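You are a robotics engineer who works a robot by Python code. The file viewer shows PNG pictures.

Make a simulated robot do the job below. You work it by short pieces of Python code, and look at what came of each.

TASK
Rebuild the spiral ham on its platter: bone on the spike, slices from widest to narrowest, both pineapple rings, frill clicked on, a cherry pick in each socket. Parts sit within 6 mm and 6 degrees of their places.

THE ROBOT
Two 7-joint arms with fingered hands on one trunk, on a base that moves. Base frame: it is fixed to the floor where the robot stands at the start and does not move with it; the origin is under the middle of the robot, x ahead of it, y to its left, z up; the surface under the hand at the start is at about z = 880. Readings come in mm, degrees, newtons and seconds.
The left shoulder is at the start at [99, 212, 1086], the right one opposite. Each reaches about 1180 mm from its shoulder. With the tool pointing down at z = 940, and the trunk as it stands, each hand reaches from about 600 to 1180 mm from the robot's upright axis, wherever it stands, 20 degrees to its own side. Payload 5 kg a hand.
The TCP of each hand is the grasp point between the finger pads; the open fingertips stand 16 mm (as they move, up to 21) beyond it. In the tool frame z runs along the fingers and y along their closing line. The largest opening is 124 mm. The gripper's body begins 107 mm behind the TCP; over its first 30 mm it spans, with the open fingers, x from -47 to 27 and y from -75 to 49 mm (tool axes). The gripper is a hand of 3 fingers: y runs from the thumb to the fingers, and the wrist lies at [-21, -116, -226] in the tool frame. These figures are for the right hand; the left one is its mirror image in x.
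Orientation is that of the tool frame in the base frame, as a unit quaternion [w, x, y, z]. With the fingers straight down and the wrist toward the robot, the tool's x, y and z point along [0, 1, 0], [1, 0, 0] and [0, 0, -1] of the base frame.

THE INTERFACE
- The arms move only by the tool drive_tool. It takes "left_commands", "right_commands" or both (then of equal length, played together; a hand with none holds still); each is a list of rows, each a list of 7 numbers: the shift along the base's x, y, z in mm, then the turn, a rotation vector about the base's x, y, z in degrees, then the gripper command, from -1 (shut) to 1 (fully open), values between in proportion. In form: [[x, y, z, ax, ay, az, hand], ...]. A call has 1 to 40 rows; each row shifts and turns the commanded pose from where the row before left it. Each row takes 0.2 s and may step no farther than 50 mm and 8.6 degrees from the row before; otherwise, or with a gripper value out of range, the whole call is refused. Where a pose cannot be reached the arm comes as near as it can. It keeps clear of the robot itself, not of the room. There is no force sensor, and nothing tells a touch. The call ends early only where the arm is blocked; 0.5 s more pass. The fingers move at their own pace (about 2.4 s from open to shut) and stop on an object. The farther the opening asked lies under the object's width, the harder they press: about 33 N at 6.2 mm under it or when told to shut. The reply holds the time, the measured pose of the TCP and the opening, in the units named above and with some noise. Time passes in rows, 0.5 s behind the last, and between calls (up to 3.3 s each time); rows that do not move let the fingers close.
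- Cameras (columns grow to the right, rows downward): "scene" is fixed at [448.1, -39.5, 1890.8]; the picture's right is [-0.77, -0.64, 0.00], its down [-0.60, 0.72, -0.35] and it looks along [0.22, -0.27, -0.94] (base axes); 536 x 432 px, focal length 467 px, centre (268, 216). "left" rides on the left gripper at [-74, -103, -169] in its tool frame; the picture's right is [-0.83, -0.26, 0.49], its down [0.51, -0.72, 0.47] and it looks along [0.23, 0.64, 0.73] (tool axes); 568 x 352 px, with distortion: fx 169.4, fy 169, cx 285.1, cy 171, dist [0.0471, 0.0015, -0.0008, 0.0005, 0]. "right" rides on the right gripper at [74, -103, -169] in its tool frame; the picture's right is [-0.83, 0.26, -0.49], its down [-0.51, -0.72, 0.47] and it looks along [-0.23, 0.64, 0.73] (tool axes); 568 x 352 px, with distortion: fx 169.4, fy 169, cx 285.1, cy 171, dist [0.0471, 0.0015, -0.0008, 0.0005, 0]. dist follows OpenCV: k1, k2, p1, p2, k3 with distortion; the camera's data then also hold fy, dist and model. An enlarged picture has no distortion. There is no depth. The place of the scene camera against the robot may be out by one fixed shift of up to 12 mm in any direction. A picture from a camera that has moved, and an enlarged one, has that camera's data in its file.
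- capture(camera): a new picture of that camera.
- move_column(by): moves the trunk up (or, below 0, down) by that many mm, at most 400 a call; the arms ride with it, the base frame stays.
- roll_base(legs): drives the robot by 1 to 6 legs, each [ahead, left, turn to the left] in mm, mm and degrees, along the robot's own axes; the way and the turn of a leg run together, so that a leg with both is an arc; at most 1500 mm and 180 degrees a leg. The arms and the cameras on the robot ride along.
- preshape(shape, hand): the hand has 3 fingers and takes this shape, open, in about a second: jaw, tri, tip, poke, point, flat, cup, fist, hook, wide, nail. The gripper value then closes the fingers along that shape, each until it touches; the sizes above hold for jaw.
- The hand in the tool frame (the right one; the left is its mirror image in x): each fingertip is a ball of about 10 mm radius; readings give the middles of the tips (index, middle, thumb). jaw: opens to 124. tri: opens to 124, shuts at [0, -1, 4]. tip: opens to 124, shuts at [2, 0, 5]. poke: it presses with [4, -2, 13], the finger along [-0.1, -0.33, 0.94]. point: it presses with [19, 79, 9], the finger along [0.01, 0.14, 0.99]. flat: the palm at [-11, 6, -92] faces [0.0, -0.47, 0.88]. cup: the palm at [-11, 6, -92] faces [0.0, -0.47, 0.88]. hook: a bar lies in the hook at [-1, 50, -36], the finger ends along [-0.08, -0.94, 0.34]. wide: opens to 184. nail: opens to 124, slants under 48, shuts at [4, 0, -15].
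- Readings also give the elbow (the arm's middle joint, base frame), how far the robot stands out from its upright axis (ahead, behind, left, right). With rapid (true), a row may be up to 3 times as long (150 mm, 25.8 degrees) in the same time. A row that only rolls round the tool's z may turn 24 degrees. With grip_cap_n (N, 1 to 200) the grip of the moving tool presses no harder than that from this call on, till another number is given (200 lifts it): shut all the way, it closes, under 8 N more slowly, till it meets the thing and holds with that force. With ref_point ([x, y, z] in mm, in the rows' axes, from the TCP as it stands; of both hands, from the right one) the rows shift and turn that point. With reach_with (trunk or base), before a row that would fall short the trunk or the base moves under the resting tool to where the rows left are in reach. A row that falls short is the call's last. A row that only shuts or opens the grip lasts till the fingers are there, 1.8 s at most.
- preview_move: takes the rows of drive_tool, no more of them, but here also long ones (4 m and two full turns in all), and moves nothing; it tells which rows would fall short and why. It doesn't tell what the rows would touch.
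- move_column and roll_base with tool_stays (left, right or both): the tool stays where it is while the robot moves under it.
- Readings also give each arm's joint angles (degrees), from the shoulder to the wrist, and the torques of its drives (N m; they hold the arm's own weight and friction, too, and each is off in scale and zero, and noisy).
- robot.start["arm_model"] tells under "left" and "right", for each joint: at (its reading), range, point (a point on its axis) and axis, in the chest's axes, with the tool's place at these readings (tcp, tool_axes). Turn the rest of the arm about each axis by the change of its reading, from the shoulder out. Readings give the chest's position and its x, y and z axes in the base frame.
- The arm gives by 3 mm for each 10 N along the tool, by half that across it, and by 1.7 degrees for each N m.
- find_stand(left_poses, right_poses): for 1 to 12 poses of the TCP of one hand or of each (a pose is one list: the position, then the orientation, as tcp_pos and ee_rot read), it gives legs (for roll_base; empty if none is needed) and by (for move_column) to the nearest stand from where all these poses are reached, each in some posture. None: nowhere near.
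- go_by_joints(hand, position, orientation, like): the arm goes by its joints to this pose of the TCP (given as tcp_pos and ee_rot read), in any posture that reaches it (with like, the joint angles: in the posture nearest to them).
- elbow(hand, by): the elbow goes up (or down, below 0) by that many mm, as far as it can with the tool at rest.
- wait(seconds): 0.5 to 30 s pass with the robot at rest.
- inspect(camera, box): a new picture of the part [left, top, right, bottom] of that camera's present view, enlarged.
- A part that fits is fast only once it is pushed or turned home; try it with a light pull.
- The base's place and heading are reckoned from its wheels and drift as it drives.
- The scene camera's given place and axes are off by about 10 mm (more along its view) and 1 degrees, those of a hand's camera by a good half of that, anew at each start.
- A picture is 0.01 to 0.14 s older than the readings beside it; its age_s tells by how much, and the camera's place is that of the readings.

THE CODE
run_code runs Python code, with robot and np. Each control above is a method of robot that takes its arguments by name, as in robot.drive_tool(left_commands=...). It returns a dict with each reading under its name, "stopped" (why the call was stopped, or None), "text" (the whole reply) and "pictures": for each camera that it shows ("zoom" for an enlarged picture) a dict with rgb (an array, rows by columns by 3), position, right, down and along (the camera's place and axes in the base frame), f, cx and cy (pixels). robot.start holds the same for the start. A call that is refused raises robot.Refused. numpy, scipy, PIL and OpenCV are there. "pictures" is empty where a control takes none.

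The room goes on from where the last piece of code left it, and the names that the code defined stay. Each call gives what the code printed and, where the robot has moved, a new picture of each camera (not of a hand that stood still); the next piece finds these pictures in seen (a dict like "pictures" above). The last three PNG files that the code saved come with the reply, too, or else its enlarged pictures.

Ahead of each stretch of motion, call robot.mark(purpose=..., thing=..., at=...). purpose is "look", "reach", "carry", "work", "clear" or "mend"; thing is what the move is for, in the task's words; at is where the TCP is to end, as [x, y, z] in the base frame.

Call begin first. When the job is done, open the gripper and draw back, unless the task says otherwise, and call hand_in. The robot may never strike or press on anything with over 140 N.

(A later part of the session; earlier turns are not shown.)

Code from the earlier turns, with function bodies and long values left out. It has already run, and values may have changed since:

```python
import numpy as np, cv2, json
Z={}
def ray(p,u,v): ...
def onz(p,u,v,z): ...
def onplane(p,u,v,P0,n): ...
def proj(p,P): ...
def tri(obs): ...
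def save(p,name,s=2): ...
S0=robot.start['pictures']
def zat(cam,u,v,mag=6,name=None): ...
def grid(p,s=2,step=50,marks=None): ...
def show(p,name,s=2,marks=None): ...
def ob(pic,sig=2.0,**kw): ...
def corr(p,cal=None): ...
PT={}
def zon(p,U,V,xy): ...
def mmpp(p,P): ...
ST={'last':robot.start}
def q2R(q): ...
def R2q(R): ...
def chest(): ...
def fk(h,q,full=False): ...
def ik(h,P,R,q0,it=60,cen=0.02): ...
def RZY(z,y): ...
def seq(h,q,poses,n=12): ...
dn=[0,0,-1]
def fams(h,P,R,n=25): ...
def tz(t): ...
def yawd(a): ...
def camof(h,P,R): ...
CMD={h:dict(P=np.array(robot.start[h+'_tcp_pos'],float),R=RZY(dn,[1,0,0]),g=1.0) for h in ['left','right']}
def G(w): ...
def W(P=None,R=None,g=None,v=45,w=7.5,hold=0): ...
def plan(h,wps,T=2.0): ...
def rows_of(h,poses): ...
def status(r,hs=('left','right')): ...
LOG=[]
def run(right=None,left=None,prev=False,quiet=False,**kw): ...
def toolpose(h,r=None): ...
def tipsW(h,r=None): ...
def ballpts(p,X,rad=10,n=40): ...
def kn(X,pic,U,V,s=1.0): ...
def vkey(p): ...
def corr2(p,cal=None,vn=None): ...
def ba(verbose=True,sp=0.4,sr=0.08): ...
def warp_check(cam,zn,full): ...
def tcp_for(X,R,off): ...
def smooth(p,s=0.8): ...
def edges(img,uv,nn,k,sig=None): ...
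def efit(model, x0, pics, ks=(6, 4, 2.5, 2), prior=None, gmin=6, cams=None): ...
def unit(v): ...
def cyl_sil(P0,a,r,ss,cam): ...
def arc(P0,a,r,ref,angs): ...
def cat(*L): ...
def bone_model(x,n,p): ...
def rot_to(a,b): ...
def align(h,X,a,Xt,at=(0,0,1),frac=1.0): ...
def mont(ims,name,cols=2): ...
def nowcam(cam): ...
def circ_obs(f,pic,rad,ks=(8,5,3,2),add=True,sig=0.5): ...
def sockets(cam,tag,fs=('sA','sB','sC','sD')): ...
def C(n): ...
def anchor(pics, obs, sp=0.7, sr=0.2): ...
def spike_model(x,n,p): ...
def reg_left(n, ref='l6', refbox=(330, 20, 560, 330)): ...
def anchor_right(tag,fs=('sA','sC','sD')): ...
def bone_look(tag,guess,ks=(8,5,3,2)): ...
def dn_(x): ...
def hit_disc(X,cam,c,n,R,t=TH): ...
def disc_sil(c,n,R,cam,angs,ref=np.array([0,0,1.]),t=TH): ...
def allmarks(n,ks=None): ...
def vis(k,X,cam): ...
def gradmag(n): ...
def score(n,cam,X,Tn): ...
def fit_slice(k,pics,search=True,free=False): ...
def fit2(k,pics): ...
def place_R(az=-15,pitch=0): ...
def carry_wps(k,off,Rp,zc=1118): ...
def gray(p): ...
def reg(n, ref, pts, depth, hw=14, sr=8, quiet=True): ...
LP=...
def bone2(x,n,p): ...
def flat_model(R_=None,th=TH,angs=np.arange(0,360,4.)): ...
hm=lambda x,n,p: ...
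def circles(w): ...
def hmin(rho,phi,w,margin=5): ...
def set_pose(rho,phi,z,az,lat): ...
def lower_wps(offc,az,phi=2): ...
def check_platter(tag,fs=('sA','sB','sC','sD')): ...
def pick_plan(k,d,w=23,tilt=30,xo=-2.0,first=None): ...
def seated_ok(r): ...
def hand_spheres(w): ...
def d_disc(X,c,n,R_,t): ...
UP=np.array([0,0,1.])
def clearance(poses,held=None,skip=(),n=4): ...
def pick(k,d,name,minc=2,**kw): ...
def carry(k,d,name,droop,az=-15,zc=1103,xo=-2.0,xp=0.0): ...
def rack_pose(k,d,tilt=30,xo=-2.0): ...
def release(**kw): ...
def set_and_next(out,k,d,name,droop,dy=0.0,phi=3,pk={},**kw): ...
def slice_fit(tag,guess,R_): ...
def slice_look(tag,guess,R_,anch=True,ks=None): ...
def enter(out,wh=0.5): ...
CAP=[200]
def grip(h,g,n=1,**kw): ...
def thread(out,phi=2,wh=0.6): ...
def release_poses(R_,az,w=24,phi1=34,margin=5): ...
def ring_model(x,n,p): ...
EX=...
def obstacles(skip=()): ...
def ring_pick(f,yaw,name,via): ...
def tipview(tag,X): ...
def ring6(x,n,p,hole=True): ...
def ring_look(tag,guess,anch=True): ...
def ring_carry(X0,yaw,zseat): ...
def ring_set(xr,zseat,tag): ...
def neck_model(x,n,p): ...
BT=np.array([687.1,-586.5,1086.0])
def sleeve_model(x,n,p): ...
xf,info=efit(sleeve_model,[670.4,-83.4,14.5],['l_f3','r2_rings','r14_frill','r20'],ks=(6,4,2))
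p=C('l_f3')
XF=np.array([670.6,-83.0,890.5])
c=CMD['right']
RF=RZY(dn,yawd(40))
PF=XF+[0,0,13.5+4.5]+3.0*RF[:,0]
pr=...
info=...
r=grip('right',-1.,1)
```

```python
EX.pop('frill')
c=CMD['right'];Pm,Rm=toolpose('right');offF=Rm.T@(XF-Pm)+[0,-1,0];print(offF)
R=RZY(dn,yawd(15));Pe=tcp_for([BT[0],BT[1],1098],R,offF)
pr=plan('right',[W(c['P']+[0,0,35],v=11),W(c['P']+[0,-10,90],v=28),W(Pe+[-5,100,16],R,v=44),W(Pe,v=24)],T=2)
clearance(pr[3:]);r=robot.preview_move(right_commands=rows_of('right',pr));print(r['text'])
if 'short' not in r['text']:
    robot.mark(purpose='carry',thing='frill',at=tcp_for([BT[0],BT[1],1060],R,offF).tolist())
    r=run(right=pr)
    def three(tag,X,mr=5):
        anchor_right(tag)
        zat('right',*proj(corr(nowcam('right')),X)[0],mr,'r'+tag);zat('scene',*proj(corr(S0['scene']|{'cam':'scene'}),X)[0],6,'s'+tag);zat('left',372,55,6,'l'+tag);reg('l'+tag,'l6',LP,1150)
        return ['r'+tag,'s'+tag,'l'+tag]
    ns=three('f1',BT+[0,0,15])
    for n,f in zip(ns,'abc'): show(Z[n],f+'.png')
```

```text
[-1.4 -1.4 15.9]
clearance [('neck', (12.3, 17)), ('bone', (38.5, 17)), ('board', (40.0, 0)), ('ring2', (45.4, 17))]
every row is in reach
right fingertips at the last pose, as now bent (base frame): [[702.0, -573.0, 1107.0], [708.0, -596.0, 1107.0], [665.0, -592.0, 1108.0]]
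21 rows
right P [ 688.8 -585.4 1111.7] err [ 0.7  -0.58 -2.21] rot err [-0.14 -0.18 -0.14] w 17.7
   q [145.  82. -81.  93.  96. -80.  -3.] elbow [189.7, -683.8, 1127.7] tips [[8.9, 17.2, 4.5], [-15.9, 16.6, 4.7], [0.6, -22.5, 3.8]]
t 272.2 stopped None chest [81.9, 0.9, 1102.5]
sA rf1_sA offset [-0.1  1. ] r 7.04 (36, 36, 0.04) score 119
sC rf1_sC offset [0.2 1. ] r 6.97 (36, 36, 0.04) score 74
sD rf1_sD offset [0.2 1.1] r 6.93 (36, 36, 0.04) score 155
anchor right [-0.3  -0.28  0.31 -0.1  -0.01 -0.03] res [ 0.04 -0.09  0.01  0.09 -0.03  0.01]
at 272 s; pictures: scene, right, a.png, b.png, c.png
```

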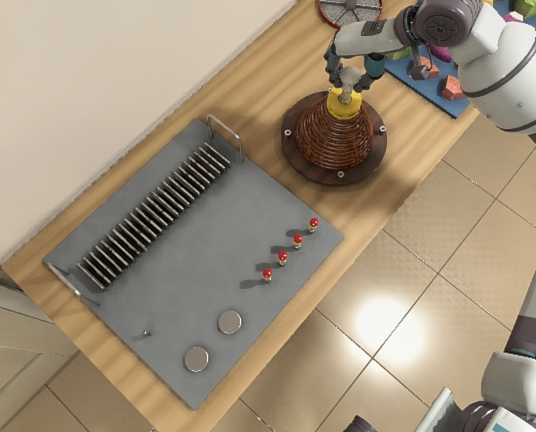

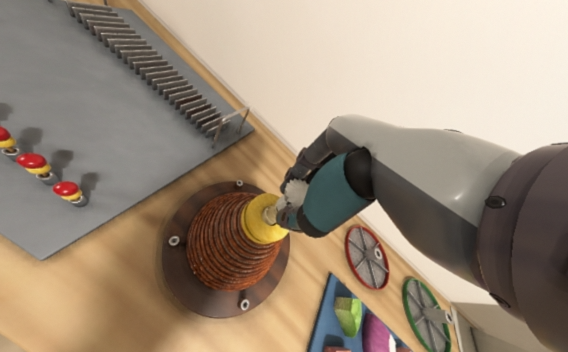

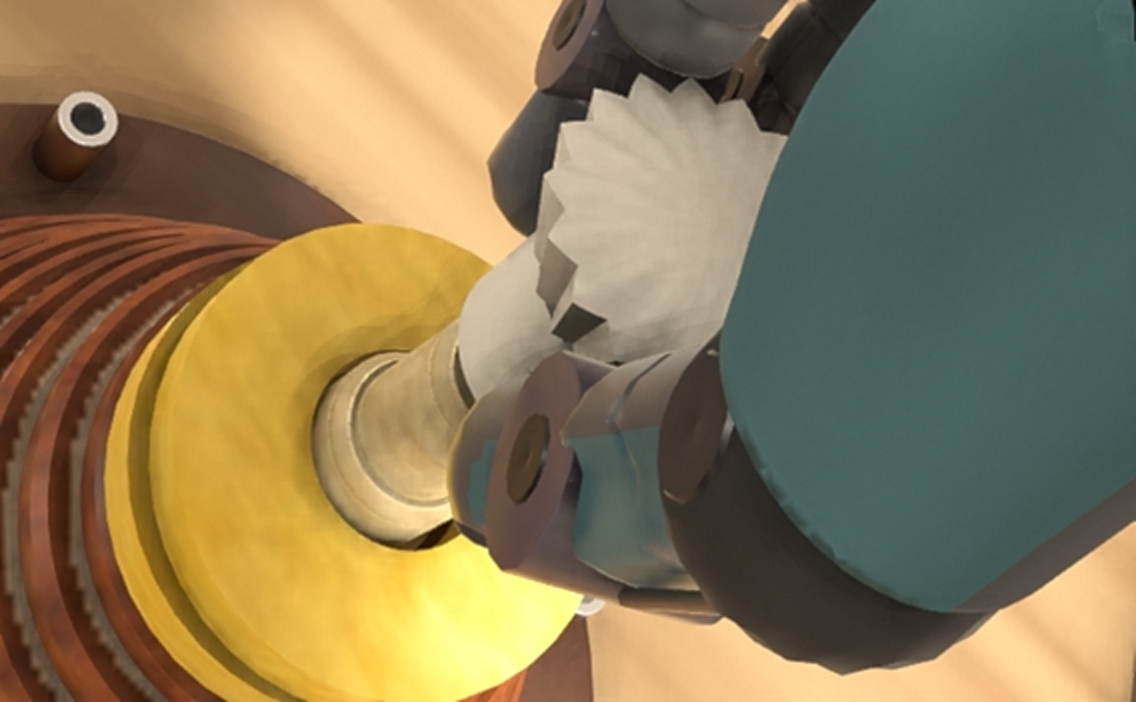

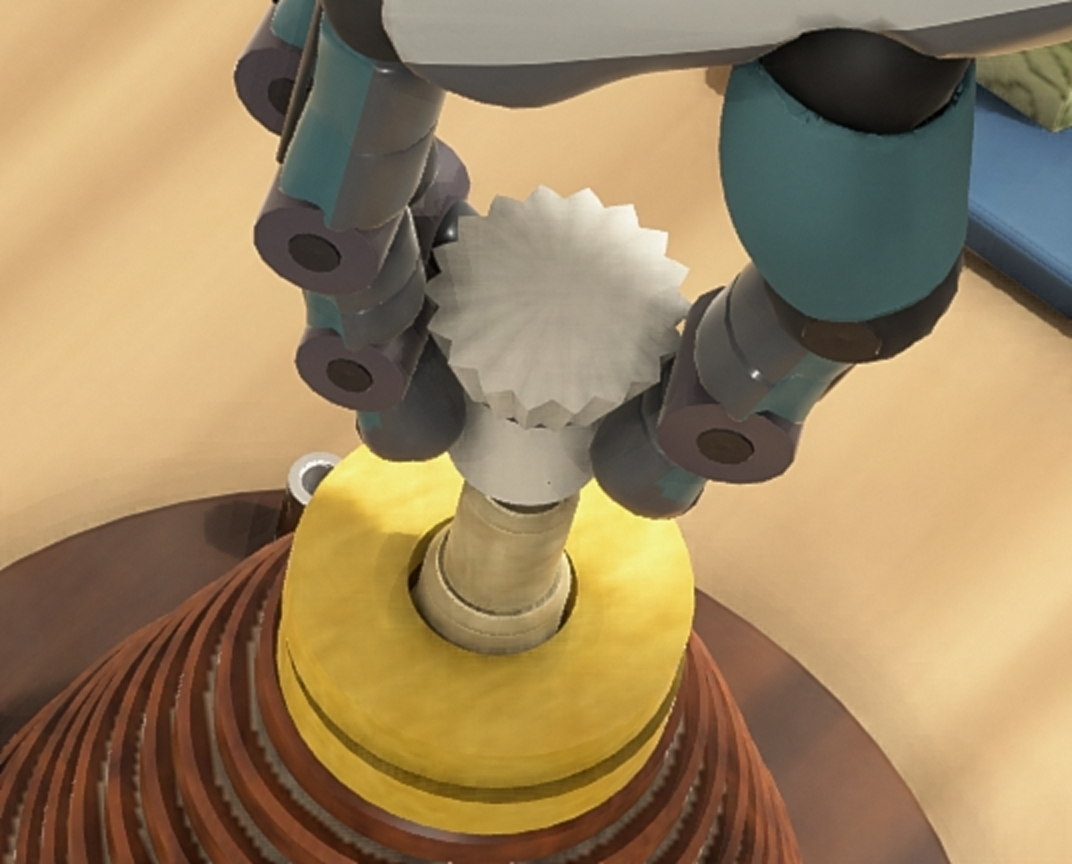

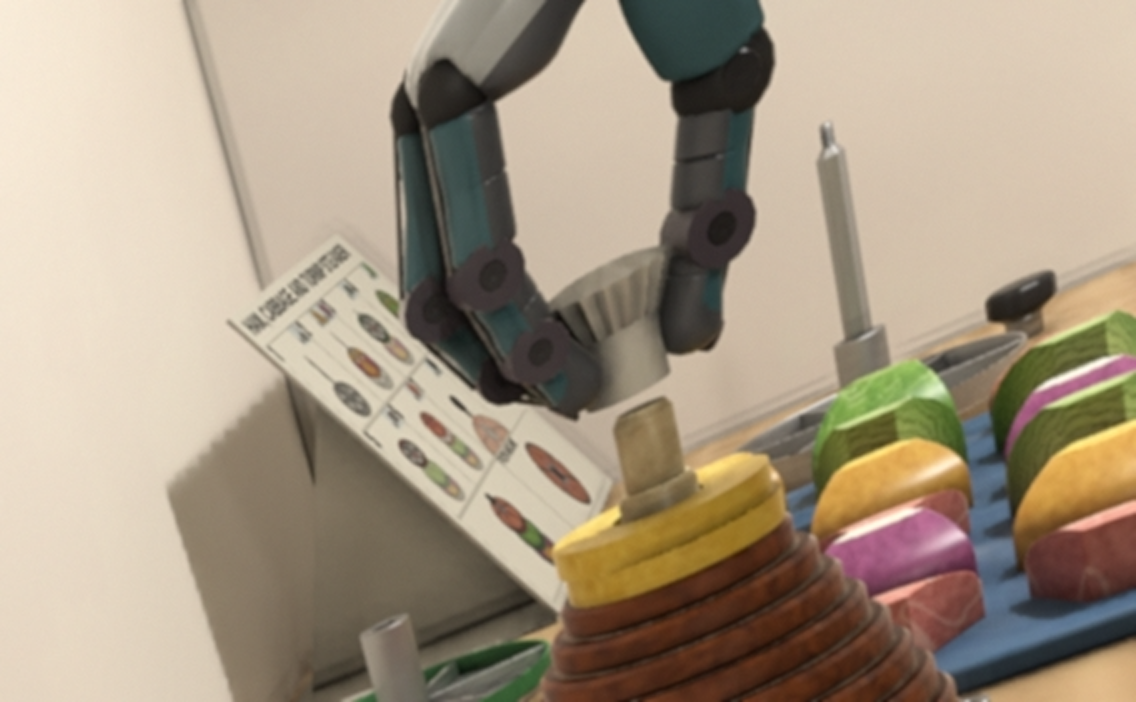

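```python
def neck2(x,n,p):
    c=np.array([x[0],x[1],x[2]]);v=p['position']-c
    o=[cyl_sil(c,UP,x[3],np.linspace(4,15,6),p['position']),arc(c,UP,x[4],v,np.arange(-70,71,10))]
    return cat(*o)
xn,info=efit(neck2,[BT[0],BT[1],1060,10,10.3],ns,ks=(5,3,2),gmin=3);print('neck base',xn,info)
tipsI={'sf1':[(543,186),(588,190),(632,205),(667,232),(689,270),(690,308),(426,285),(430,330),(435,247),(459,216),(496,196)],'rf1':[(641,74),(692,79),(595,89),(561,123),(545,174),(548,237),(742,99),(788,135)]}
cams={n:C(n) for n in ns}
def crown_res(x):
    a=unit([x[3],x[4],1]);T=np.array(x[:3])+x[5]*a
    return [(np.linalg.norm(onplane(cams[n],U/2,V/2,T,a)-T)-22.6)/0.4 for n in tipsI for U,V in tipsI[n]]+[(x[5]-38.5)/0.7]
ARCS={'s':np.arange(-60,61,8),'r':np.arange(-35,66,8),'l':np.arange(-60,61,8)}
def frill_model(x,n,p):
    a=unit([x[3],x[4],1]);c=np.array(x[:3]);v=p['position']-c
    o=[arc(c,a,14.3,v,ARCS[n[0]] if n[0]!='r' else np.arange(-70,41,8))]
    if n[0]=='l': o.append(tuple(z[5:] for z in cyl_sil(c,a,14.3,np.linspace(2,9,5),p['position'])));o.append(tuple(z[:5] for z in cyl_sil(c,a,14.3,np.linspace(2,9,5),p['position'])))
    return cat(*o)
Pm,Rm=toolpose('right');g=list(Pm+Rm@offF)+[0,0,38.5]
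xf,info=efit(frill_model,g,ns,ks=(7,5,3,2),prior=crown_res,gmin=3);print('frill',xf[:3],'rel neck',xf[:2]-xn[:2],'tilt',np.degrees(xf[3:5]),xf[5],info,np.array(crown_res(xf))*.4)
mont([grid(Z[n],1,marks=[proj(C(n),frill_model(xf,n,C(n))[0]),proj(C(n),neck2(xn,n,C(n))[0])]) for n in ns],'a.png')
```

```text
neck base [ 686.4 -585.1 1062.3    9.9   10.4] {'rf1': (23, 27, 0.13), 'sf1': (23, 27, 0.19), 'lf1': (21, 27, 0.15)}
frill [ 689.9 -588.3 1094.8] rel neck [ 3.5 -3.3] tilt [0.1 3.4] 38.145051570490416 {'rf1': (7, 14, 0.21), 'sf1': (16, 16, 0.2), 'lf1': (20, 26, 0.13)} [-0.3 -0.4 -0.1  0.  -0.2 -1.2 -0.7 -0.7 -0.1  0.2 -0.1  0.3  0.1  0.3  0.1 -0.4 -0.7  0.1 -0.3 -0.2]
at 272 s; pictures: a.png
```

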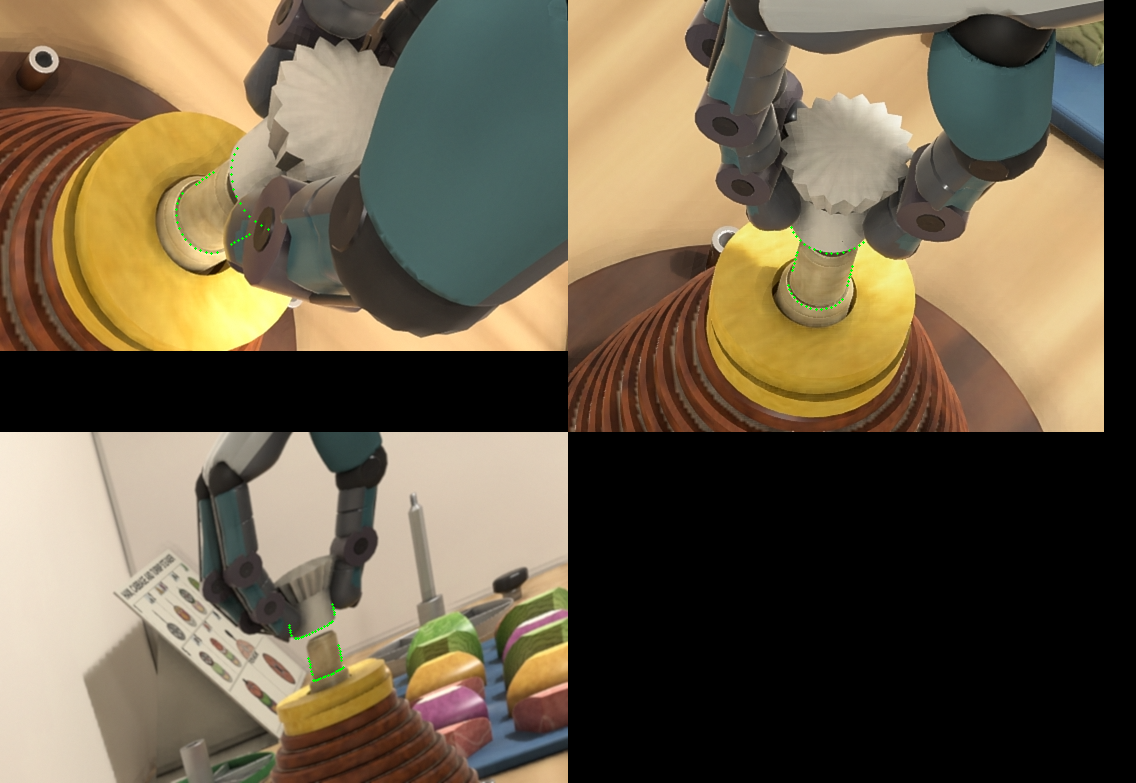

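```python
NK=np.array([686.6,-585.5,1061.5])
c=CMD['right'];err=np.array(ST['last']['right_tcp_pos'])-c['P']
P1,R1=align('right',xf[:3]-0.3*err,[xf[3],xf[4],1],[NK[0],NK[1],1090],frac=0.85)
r=run(right=plan('right',[W(P1,R1,v=5,w=2),W(P1-[0,0,11],v=5)],T=1))
def frill_look(tag,guess):
    ns=three(tag,np.array(guess[:3])+[0,0,12])
    x,info=efit(frill_model,list(guess[:5]),ns,ks=(7,5,3,2),prior=lambda x:[x[3]/0.03,x[4]/0.03],gmin=3);print('frill',x[:3],'rel neck',x[:3]-NK,'tilt',np.degrees(x[3:5]),info)
    mont([grid(Z[n],1,marks=[proj(C(n),frill_model(x,n,C(n))[0])]) for n in ns],'a.png');return x
xf2=frill_look('f2',[NK[0],NK[1],1079,0,0])
```

```text
5 rows
right P [ 684.1 -583.5 1095. ] err [-0.92 -0.38 -2.61] rot err [-0.3  -0.5  -0.22] w 17.6
   q [143.  84. -81.  93.  98. -78.  -2.] elbow [181.2, -683.1, 1120.5] tips [[8.9, 17.2, 4.5], [-15.9, 16.6, 4.7], [0.6, -22.5, 3.8]]
t 273.6 stopped None chest [81.9, 1.0, 1102.5]
sA rf2_sA offset [-0.5 -0.6] r 7.0 (36, 36, 0.06) score 123
sC rf2_sC offset [ 0.2 -0.4] r 6.97 (36, 36, 0.03) score 66
sD rf2_sD offset [-0.1  0.1] r 6.91 (36, 36, 0.04) score 144
anchor right [-0.4   0.04  1.05  0.02 -0.02  0.09] res [ 0.06 -0.08 -0.09  0.06  0.03  0.01]
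frill [ 685.6 -586.9 1079.1] rel neck [-1.  -1.4 17.6] tilt [-0.2  2.1] {'rf2': (10, 14, 0.19), 'sf2': (16, 16, 0.09), 'lf2': (19, 26, 0.14)}
at 274 s; pictures: scene, right, a.png
```

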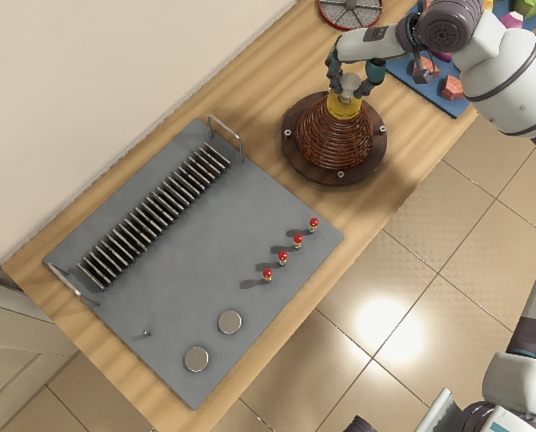

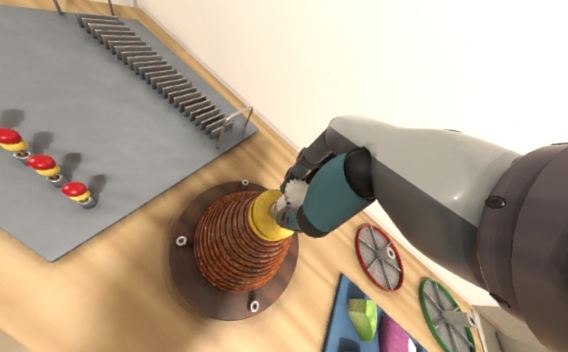

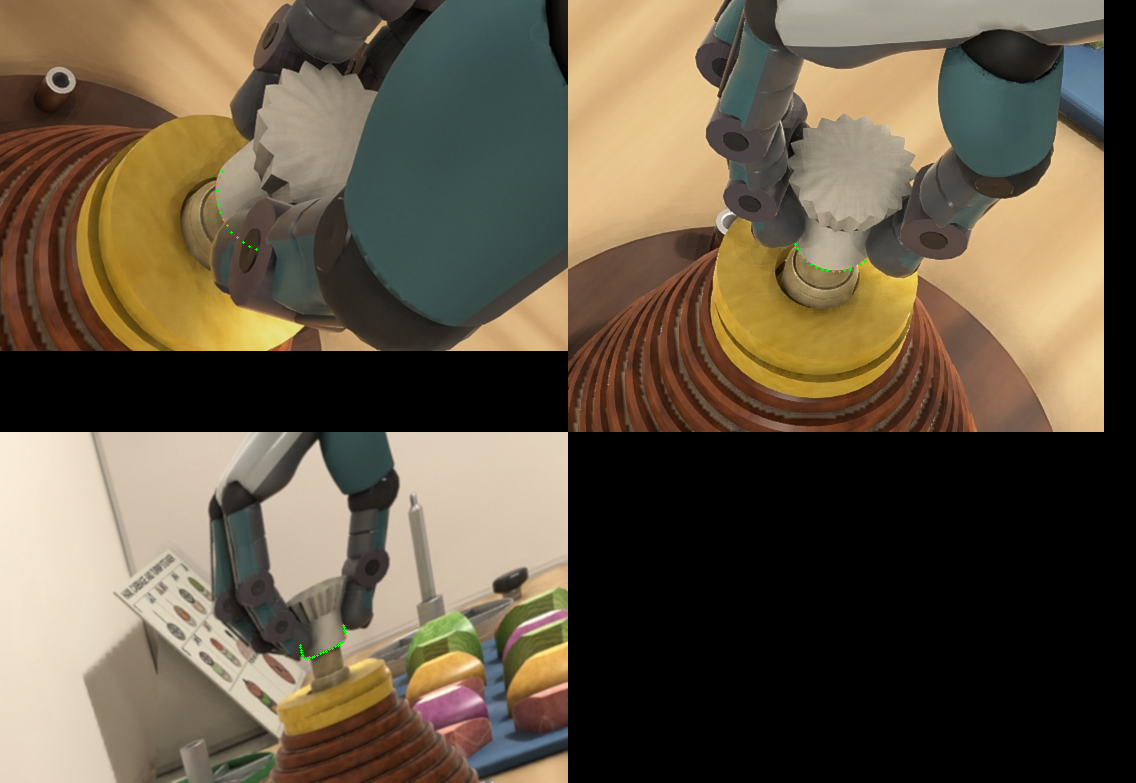

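```python
c=CMD['right'];P1=c['P']+[0.7,0.9,-4]
robot.mark(purpose='work',thing='frill',at=(P1-[0,0,18]).tolist())
r=run(right=plan('right',[W(P1,v=4),W(P1-[0,0,18],v=4)],T=1),grip_cap_n=18)
xf3=frill_look('f3',[NK[0],NK[1],1062,0,0])
```

```text
7 rows
right P [ 684.5 -583.3 1082.5] err [-1.22 -1.08  6.89] rot err [-0.28 -0.66 -0.22] w 17.1
   q [142.  84. -81.  94.  98. -76.  -3.] elbow [176.5, -685.1, 1118.4] tips [[8.9, 17.2, 4.5], [-15.6, 15.6, 3.6], [0.6, -22.5, 3.8]]
t 275.2 stopped None chest [81.5, 1.1, 1101.4]
sA rf3_sA offset [ 0.2 -0.2] r 7.04 (36, 36, 0.05) score 128
sC rf3_sC offset [0.4 0.1] r 6.97 (36, 36, 0.04) score 55
sD rf3_sD offset [-0. -0.] r 6.95 (36, 36, 0.04) score 140
anchor right [-0.19 -0.09 -0.09 -0.01 -0.    0.09] res [ 0.07 -0.03 -0.04  0.13 -0.03 -0.07]
frill [ 686.9 -585.3 1066.4] rel neck [0.3 0.2 4.9] tilt [-1.2  1.7] {'rf3': (12, 14, 0.14), 'sf3': (14, 16, 0.18), 'lf3': (18, 26, 0.09)}
at 275 s; pictures: scene, right, a.png
```

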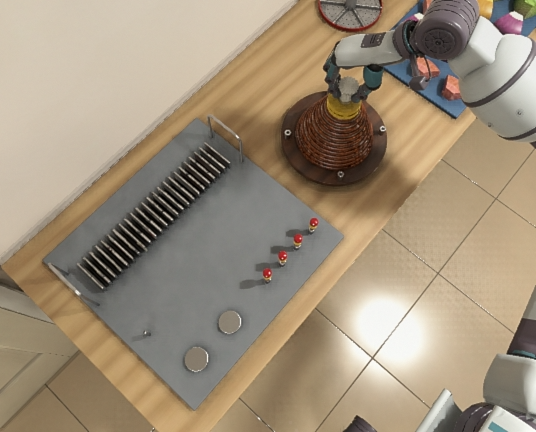

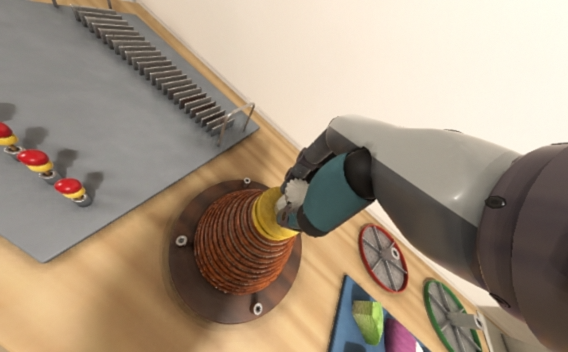

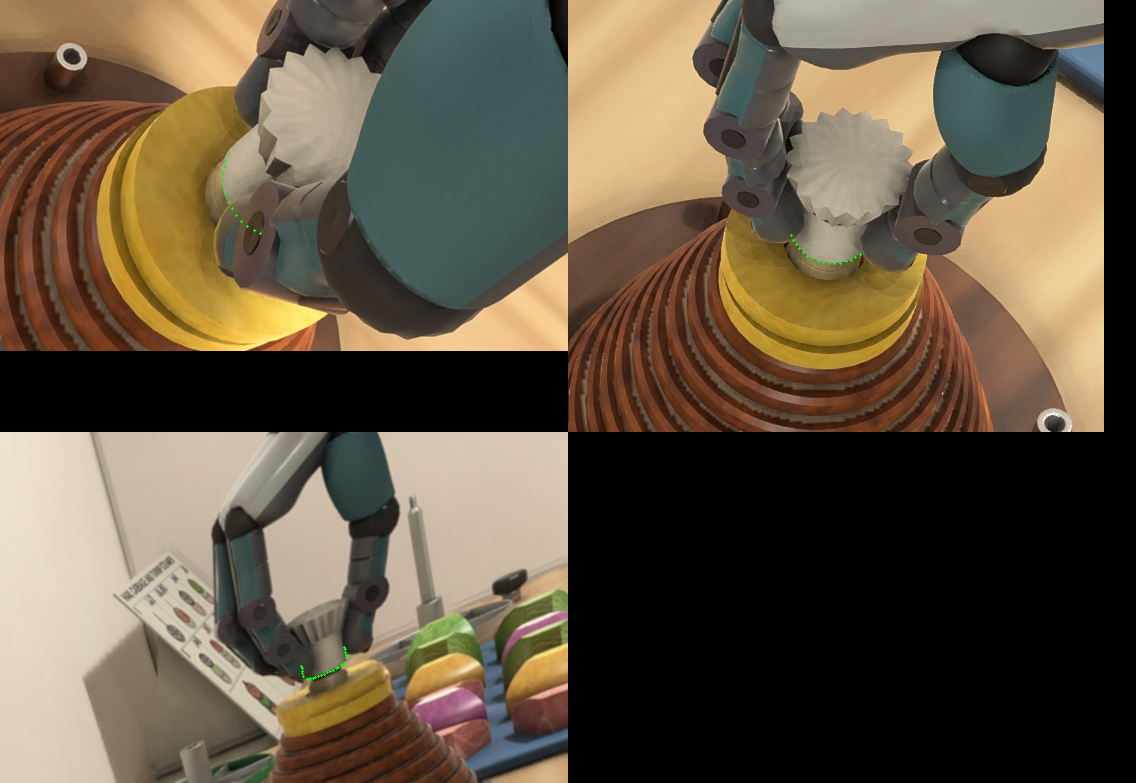

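```python
def crop(n,X,half,s):
    u,v=proj(C(n),X)[0].astype(int);im=Z[n]['rgb'][max(v-half,0):v+half,max(u-half,0):u+half]
    return cv2.resize(im,None,fx=s,fy=s,interpolation=cv2.INTER_CUBIC)
mont([crop('lf3',NK+[0,0,12],55,5),crop('sf3',NK+[0,0,8],69,4)],'a.png')
print(r['right_joint torques'],LOG[-2]['right_joint torques'])
def wrench(r1,r0,h='right'):
    p,Rr,pts,ax=fk(h,r1[h+'_joint angles'],True);J=np.concatenate([np.cross(ax,p-pts).T/1000,ax.T])
    dt=np.array(r1[h+'_joint torques'])-np.array(r0[h+'_joint torques'])
    return np.linalg.lstsq(J[:3].T,dt,rcond=None)[0]
print('force by hand',wrench(LOG[-1],LOG[-2]))
```

```text
[8.75, -9.53, 10.29, -0.58, 0.21, -0.56, 0.13] [18.79, -12.89, 19.3, -1.28, 0.55, 1.42, 0.28]
force by hand [ -2.8  -0.7 -16.6]
at 275 s; pictures: a.png
```

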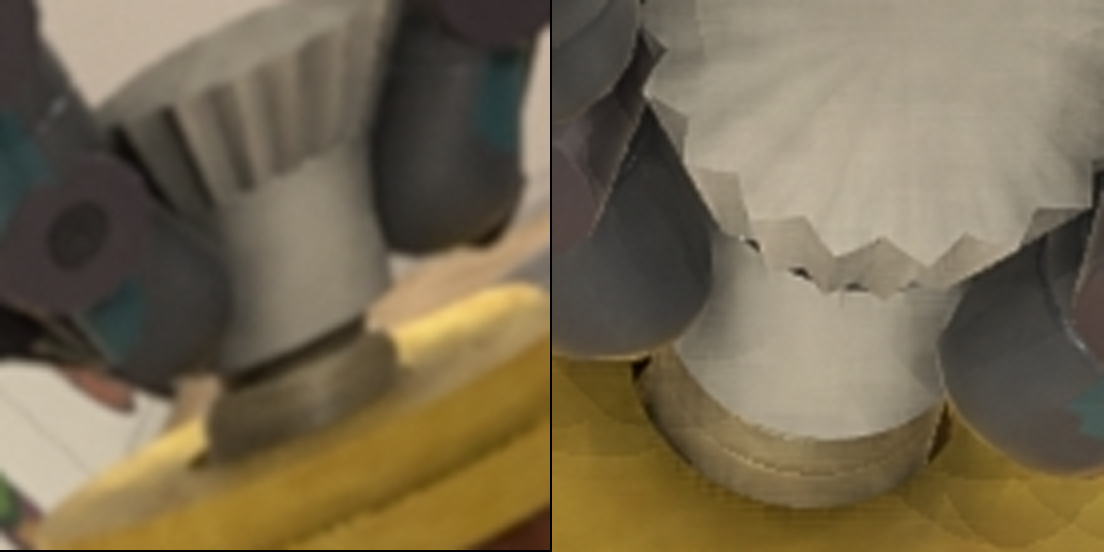

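```python
c=CMD['right'];PFz=c['P'].copy()
robot.mark(purpose='work',thing='frill',at=(c['P']+[0,0,15]).tolist())
r=run(right=plan('right',[W(c['P']+[0,0,15],v=5)],T=1))
print('force by hand',wrench(LOG[-1],LOG[-3]))
xf4=frill_look('f4',[NK[0],NK[1],1071,0,0])
mont([crop('lf4',NK+[0,0,12],55,5),crop('sf4',NK+[0,0,8],69,4)],'b.png')
```

```text
4 rows
right P [ 685.5 -581.9 1086.9] err [-0.22  0.32 -3.71] rot err [-0.23 -0.41 -0.22] w 16.8
   q [142.  84. -80.  94.  98. -77.  -2.] elbow [179.0, -682.0, 1119.2] tips [[8.9, 17.2, 4.5], [-15.6, 15.6, 3.6], [0.6, -22.5, 3.8]]
t 276.3 stopped None chest [82.0, -0.4, 1101.5]
force by hand [-1.4 -1.8  2.7]
sA rf4_sA offset [-1.2  0.4] r 7.03 (36, 36, 0.05) score 114
sC rf4_sC offset [-0.5  0.3] r 6.93 (36, 36, 0.04) score 62
sD rf4_sD offset [-0.4  0.7] r 6.91 (36, 36, 0.03) score 138
anchor right [-0.19 -0.12  0.75 -0.04 -0.1  -0.05] res [ 0.06 -0.07 -0.04  0.04  0.    0.02]
frill [ 686.9 -585.4 1071.4] rel neck [0.3 0.1 9.9] tilt [0.  4.1] {'rf4': (11, 14, 0.11), 'sf4': (16, 16, 0.14), 'lf4': (19, 26, 0.11)}
at 276 s; pictures: scene, right, a.png, b.png
```

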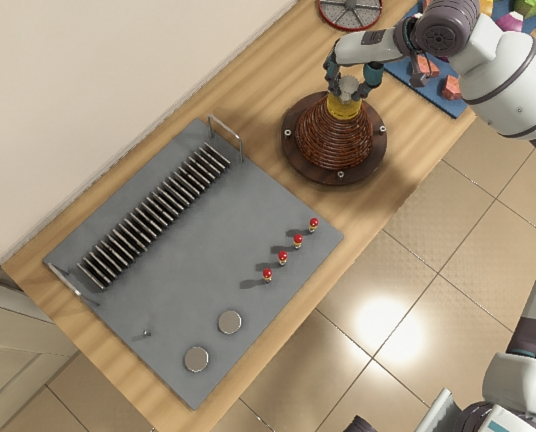

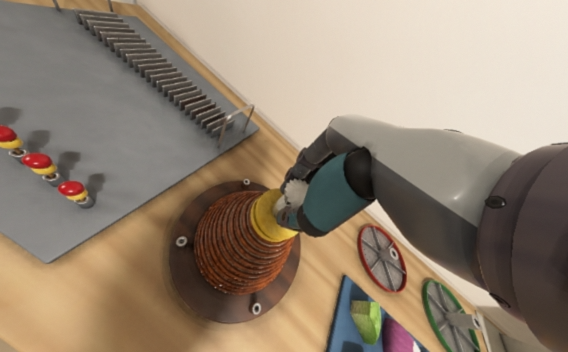

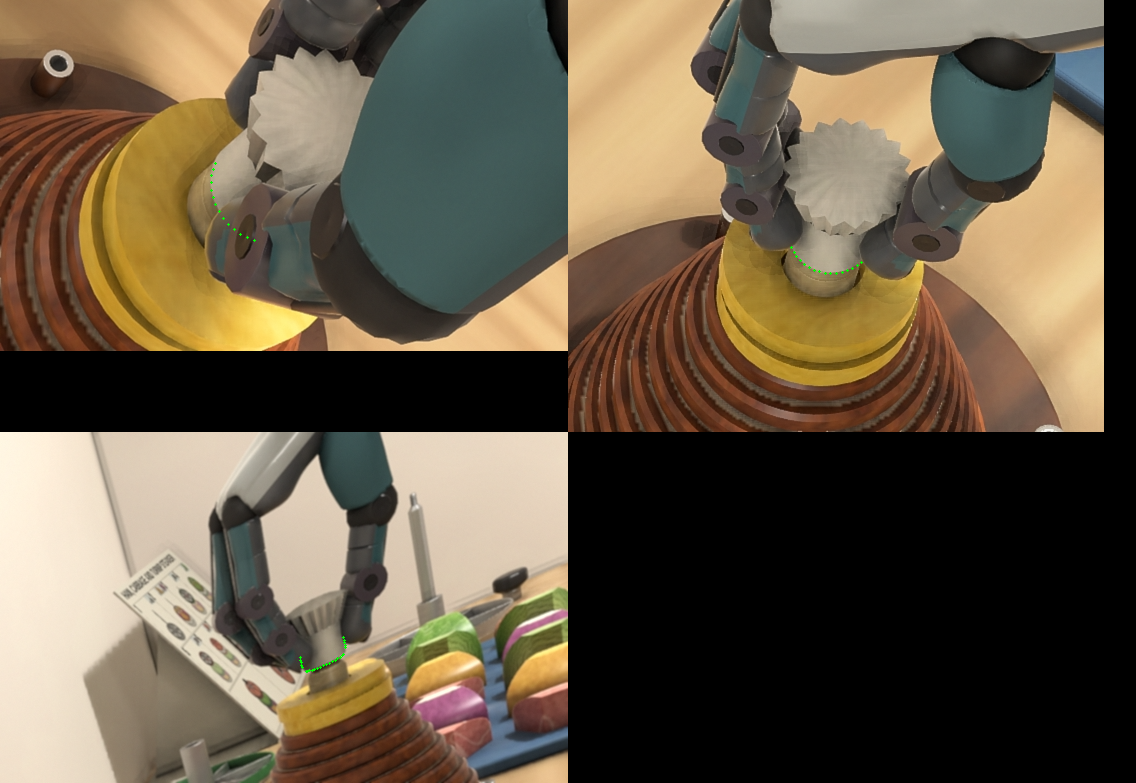

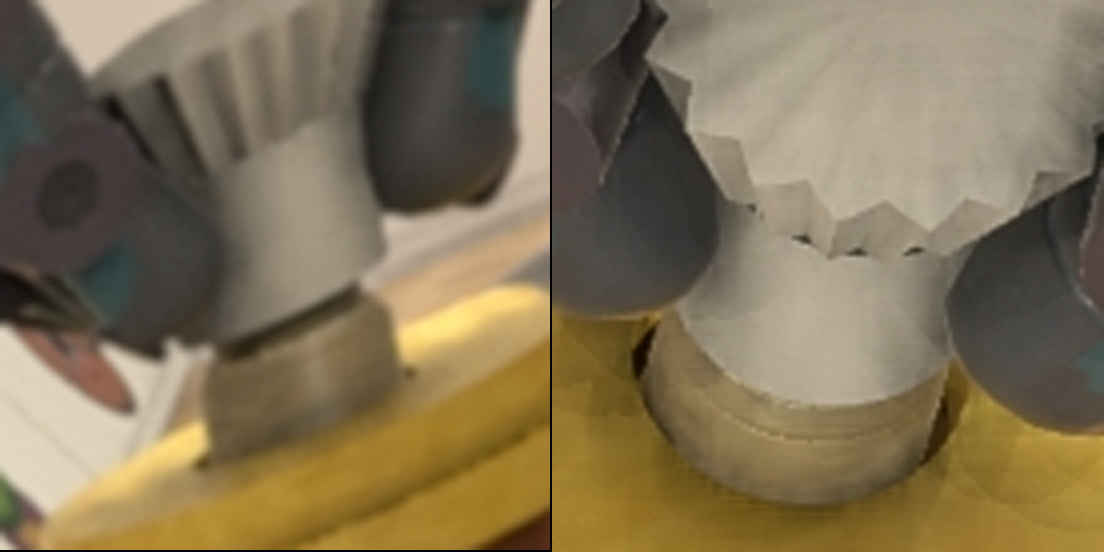

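```python
robot.mark(purpose='work',thing='frill',at=(PFz-[0,0,4]).tolist())
r=run(right=plan('right',[W(PFz-[0,0,4.5],v=5)],T=1),grip_cap_n=22)
print('force by hand',wrench(LOG[-1],LOG[-4]))
xf5=frill_look('f5',[NK[0],NK[1],1066,0,0])
mont([crop('lf5',NK+[0,0,12],55,5),crop('sf5',NK+[0,0,8],69,4)],'b.png')
```

```text
5 rows
right P [ 685.6 -582.6 1081.2] err [-0.12 -0.38 10.09] rot err [-0.49 -0.94 -0.23] w 17.8
   q [140.  84. -80.  94.  98. -76.  -3.] elbow [177.1, -685.1, 1113.2] tips [[7.8, 15.6, 5.4], [-16.2, 15.7, 3.8], [0.1, -21.6, 3.6]]
t 277.7 stopped None chest [80.8, -0.2, 1101.8]
force by hand [ -2.9   0.9 -20.1]
sA rf5_sA offset [0.4 1.5] r 7.03 (36, 36, 0.05) score 124
sC rf5_sC offset [0.6 1.4] r 6.99 (36, 36, 0.05) score 62
sD rf5_sD offset [0.7 1.4] r 6.94 (36, 36, 0.03) score 144
anchor right [-0.54 -0.45  0.16 -0.13  0.01 -0.08] res [ 0.07 -0.09  0.    0.15 -0.06 -0.  ]
frill [ 686.5 -585.4 1067.2] rel neck [-0.1  0.1  5.7] tilt [-0.4  2. ] {'rf5': (8, 14, 0.23), 'sf5': (15, 16, 0.16), 'lf5': (17, 26, 0.24)}
at 278 s; pictures: scene, right, a.png, b.png
```

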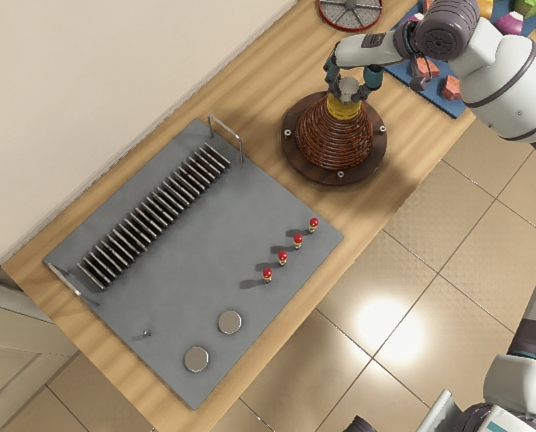

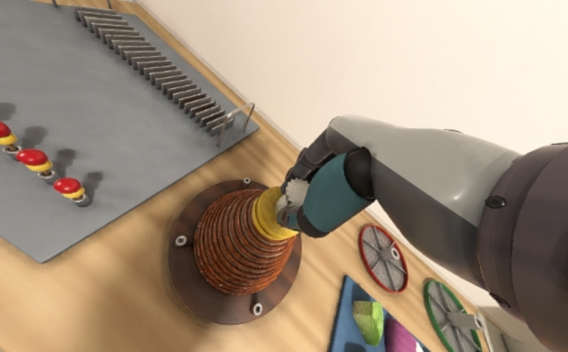

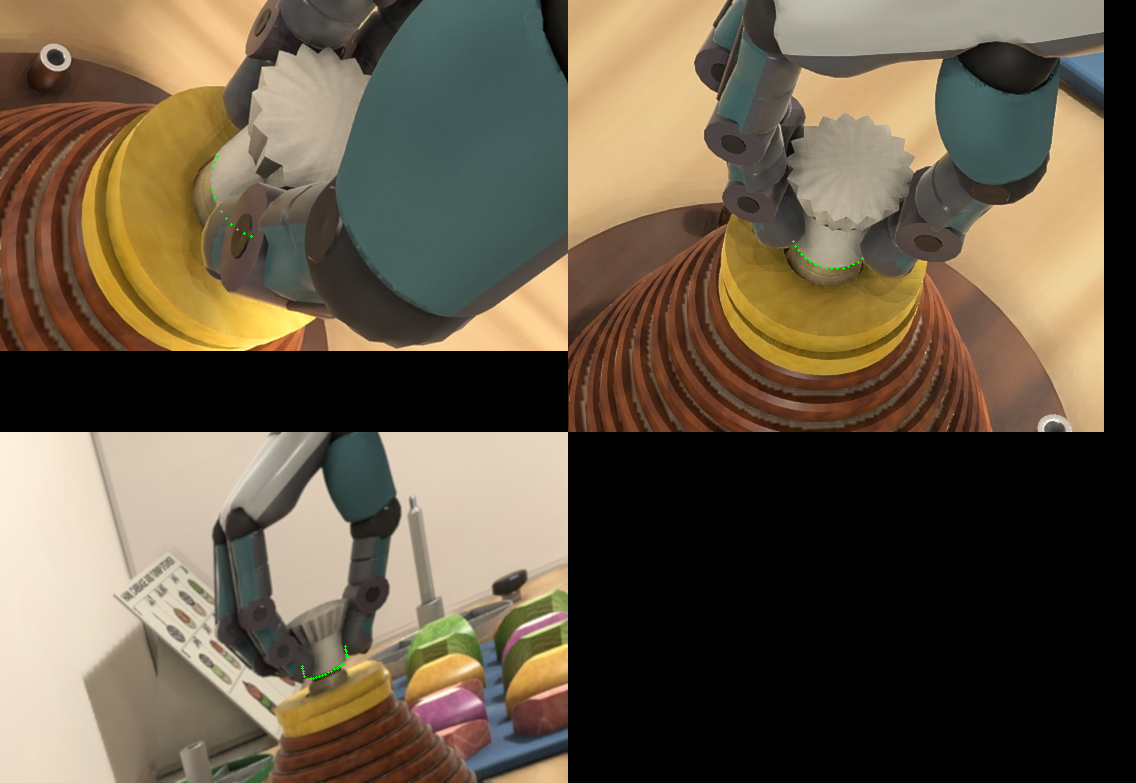

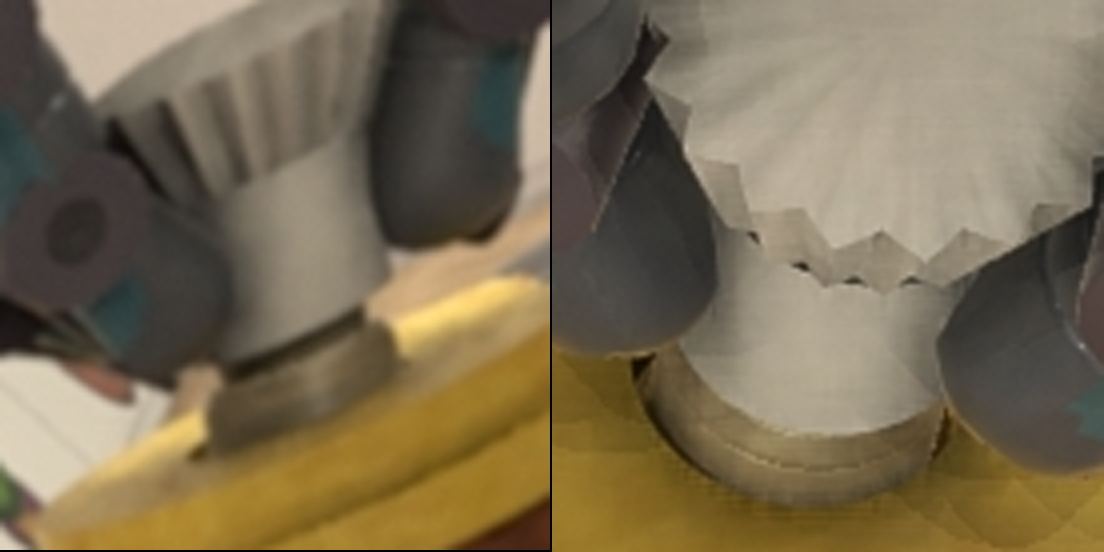

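```python
EX['frillon']=(np.array([686.6,-585.5,1086.]),UP,23,39)
pc=corr(nowcam('right'))
for f in ('h4','h3','h2'): zat('right',*proj(pc,PT[f]+[0,0,18])[0],6,'rp_'+f)
zat('scene',290,250,6,'sp_picks');zat('left',421,115,6,'lp_picks')
show(Z['rp_h4'],'a.png');mont([grid(Z['lp_picks'],1),cv2.resize(Z['rf5_sC']['rgb'][76:276,184:384],None,fx=2,fy=2,interpolation=cv2.INTER_CUBIC)],'b.png')
print([PT[f] for f in ('h1','h2','h3','h4')])
```

```text
[array([ 580.6, -208.1,  912.3]), array([ 579.4, -258.3,  912.3]), array([ 578.3, -308. ,  912.2]), array([ 577.3, -358. ,  912.2])]
at 278 s; pictures: a.png, b.png
```

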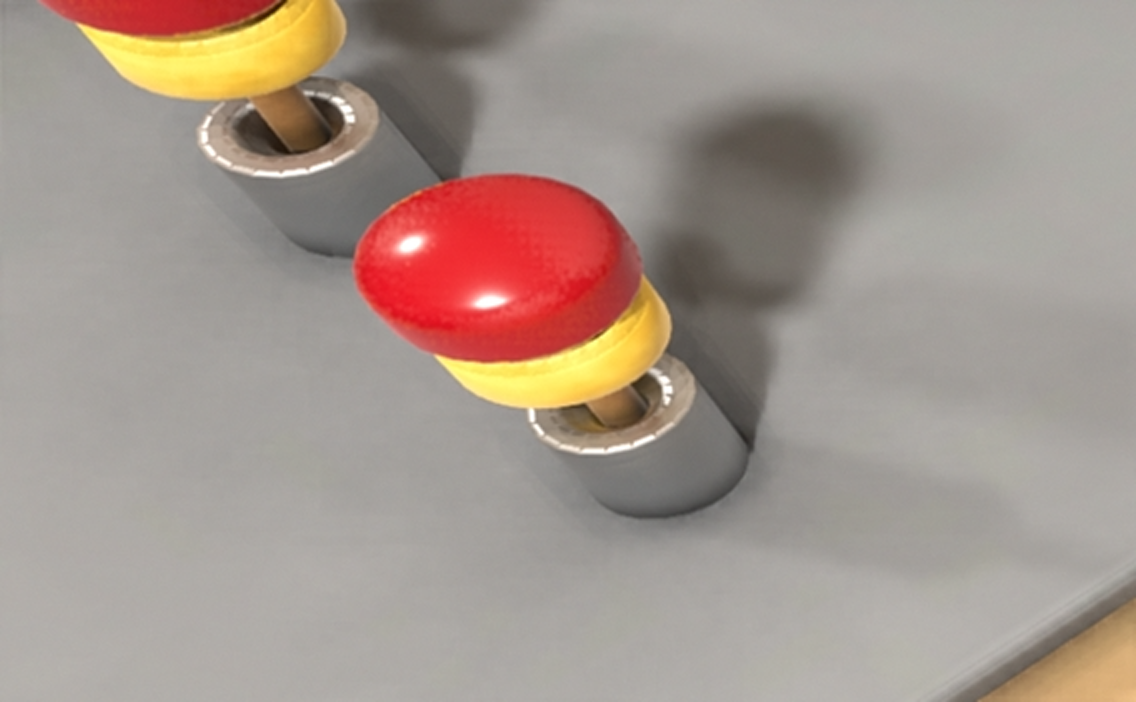

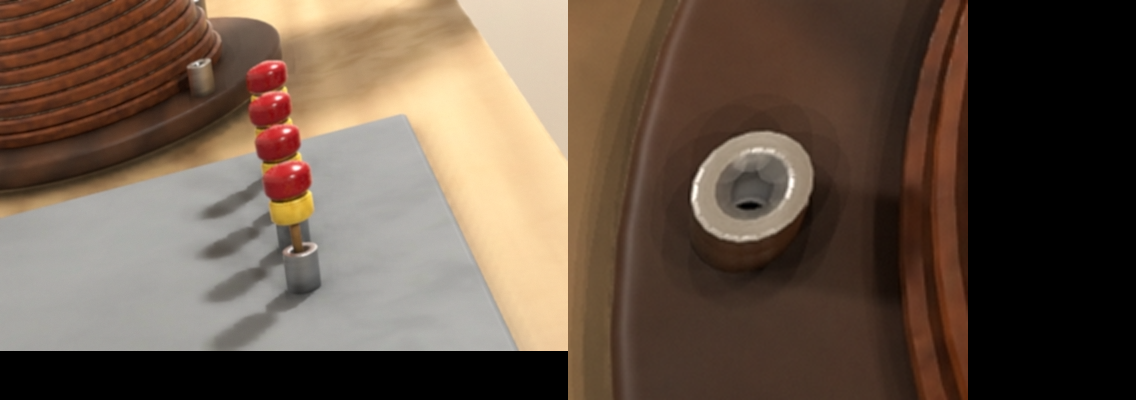

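```python
def rev_sil(c,a,r_,h,rho,cam,angs):
    d=unit(c-cam);up=unit(a-d*(a@d));sd=np.cross(d,up);t=np.radians(angs);m=np.outer(np.cos(t),up)+np.outer(np.sin(t),sd)
    for it in range(2):
        ma=m@a;mp=m-np.outer(ma,a);X=c+(r_-rho)*unit(mp+1e-9)+np.outer(np.tanh(ma*40)*(h/2-rho),a)+rho*m
        dd=unit(X-cam);m=unit(m-dd*np.sum(m*dd,1)[:,None])
    return X,m,np.cross(dd,m)
CHA=np.concatenate([np.arange(-85,86,6.),[-100,100,-115,115]]);PAA=np.arange(100,261,6.)
def head_model(c,a,g,cam):
    # c: cherry centre; g: cherry r,h,rho, chunk drop,r,h,rho
    return cat(rev_sil(c,a,g[0],g[1],g[2],cam,CHA),rev_sil(c-g[3]*a,a,g[4],g[5],g[6],cam,PAA))
# anchor each view on the holder rim
def holder_fix(n,f):
    m=lambda x,n,p: arc(np.array([x[0],x[1],PT[f][2]]),UP,x[2],p['position']-PT[f],np.arange(-110,111,8))
    x,info=efit(m,list(PT[f][:2])+[8.1],[n],ks=(6,4,2),prior=lambda x:[(x[2]-8.1)/.2]);return x,info[n]
for n,f in [('rp_h4','h4'),('rp_h3','h3'),('rp_h2','h2'),('r_picks6','h3'),('r_picks6','h2'),('r_picks6','h1'),('sp_picks','h4'),('sp_picks','h3'),('sp_picks','h2'),('sp_picks','h1')]:
    x,i=holder_fix(n,f);print(n,f,x[:2]-PT[f][:2],x[2].round(2),i)
g0=[11,16,6,14,10,12,1.5]
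m=lambda x,n,p: head_model(np.array(x[:3]),UP,x[3:],p['position'])
x,info=efit(m,[578.3,-308,949]+g0,['r_picks6','sp_picks','rp_h3','r2_picks'],ks=(8,5,3,2),prior=lambda x:(np.array(x[3:])-g0)/2);print(x,info);PGEO=x[3:].copy()
x1,info=efit(lambda x,n,p: head_model(np.array(x[:3]),UP,PGEO,p['position']),[580.6,-208,x[2]],['r_picks6','sp_picks','lp_picks','r2_picks'],ks=(8,5,3,2));print(x1,info)
mont([grid(Z[n],1,marks=[proj(C(n),m(x,n,C(n))[0]),proj(C(n),head_model(x1,UP,PGEO,C(n)['position'])[0])]) for n in ['r_picks6','rp_h3','sp_picks','lp_picks']],'a.png')
for f in ('sA','sB','sC','sD'):
    line=[]
    for yaw in range(-70,81,15):
        R=RZY(dn,yawd(yaw));P=PT[f]+[0,0,36]+3.5*R[:,0];S=hand_spheres(36);X=S[:,:3]@R.T+P;O=obstacles((f,))
        line.append((yaw,round(min((d_disc(X,*o)-S[:,3]).min() for o in O.values()))))
    print(f,line)
```

```text
rp_h4 h4 [ 1.  -0.6] 6.82 (28, 28, 0.08)
rp_h3 h3 [ 0.8 -0.8] 6.84 (28, 28, 0.09)
rp_h2 h2 [ 0.4 -0.7] 6.84 (28, 28, 0.1)
r_picks6 h3 [ 0.7 -0.1] 7.05 (28, 28, 0.05)
r_picks6 h2 [0.2 0.1] 6.98 (28, 28, 0.05)
r_picks6 h1 [-0.1 -0. ] 6.99 (28, 28, 0.07)
sp_picks h4 [ 0.8 -0.6] 6.97 (27, 28, 0.06)
sp_picks h3 [ 0.5 -0.7] 7.0 (27, 28, 0.09)
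sp_picks h2 [ 0.1 -0.3] 6.98 (25, 28, 0.06)
sp_picks h1 [-0.3 -0.6] 7.07 (25, 28, 0.11)
[ 580.3 -309.   952.3    9.2    2.3   -3.1   15.2    8.7   12.5    2. ] {'r_picks6': (58, 60, 0.17), 'sp_picks': (58, 60, 0.15), 'rp_h3': (50, 60, 0.09), 'r2_picks': (59, 60, 0.09)}
[ 581.7 -209.3  952.9] {'r_picks6': (52, 60, 0.18), 'sp_picks': (57, 60, 0.16), 'lp_picks': (44, 60, 0.27), 'r2_picks': (57, 60, 0.17)}
sA [(-70, 7), (-55, 13), (-40, 20), (-25, 22), (-10, 15), (5, 6), (20, -4), (35, -7), (50, -4), (65, 0), (80, 0)]
sB [(-70, -4), (-55, -7), (-40, -4), (-25, -1), (-10, -1), (5, 2), (20, 14), (35, 20), (50, 13), (65, 7), (80, -1)]
sC [(-70, -12), (-55, -12), (-40, -12), (-25, -13), (-10, -9), (5, -1), (20, 7), (35, 13), (50, 20), (65, 22), (80, 15)]
sD [(-70, 14), (-55, 20), (-40, 13), (-25, 7), (-10, -1), (5, -9), (20, -13), (35, -13), (50, -13), (65, -13), (80, -9)]
at 278 s; pictures: a.png
```

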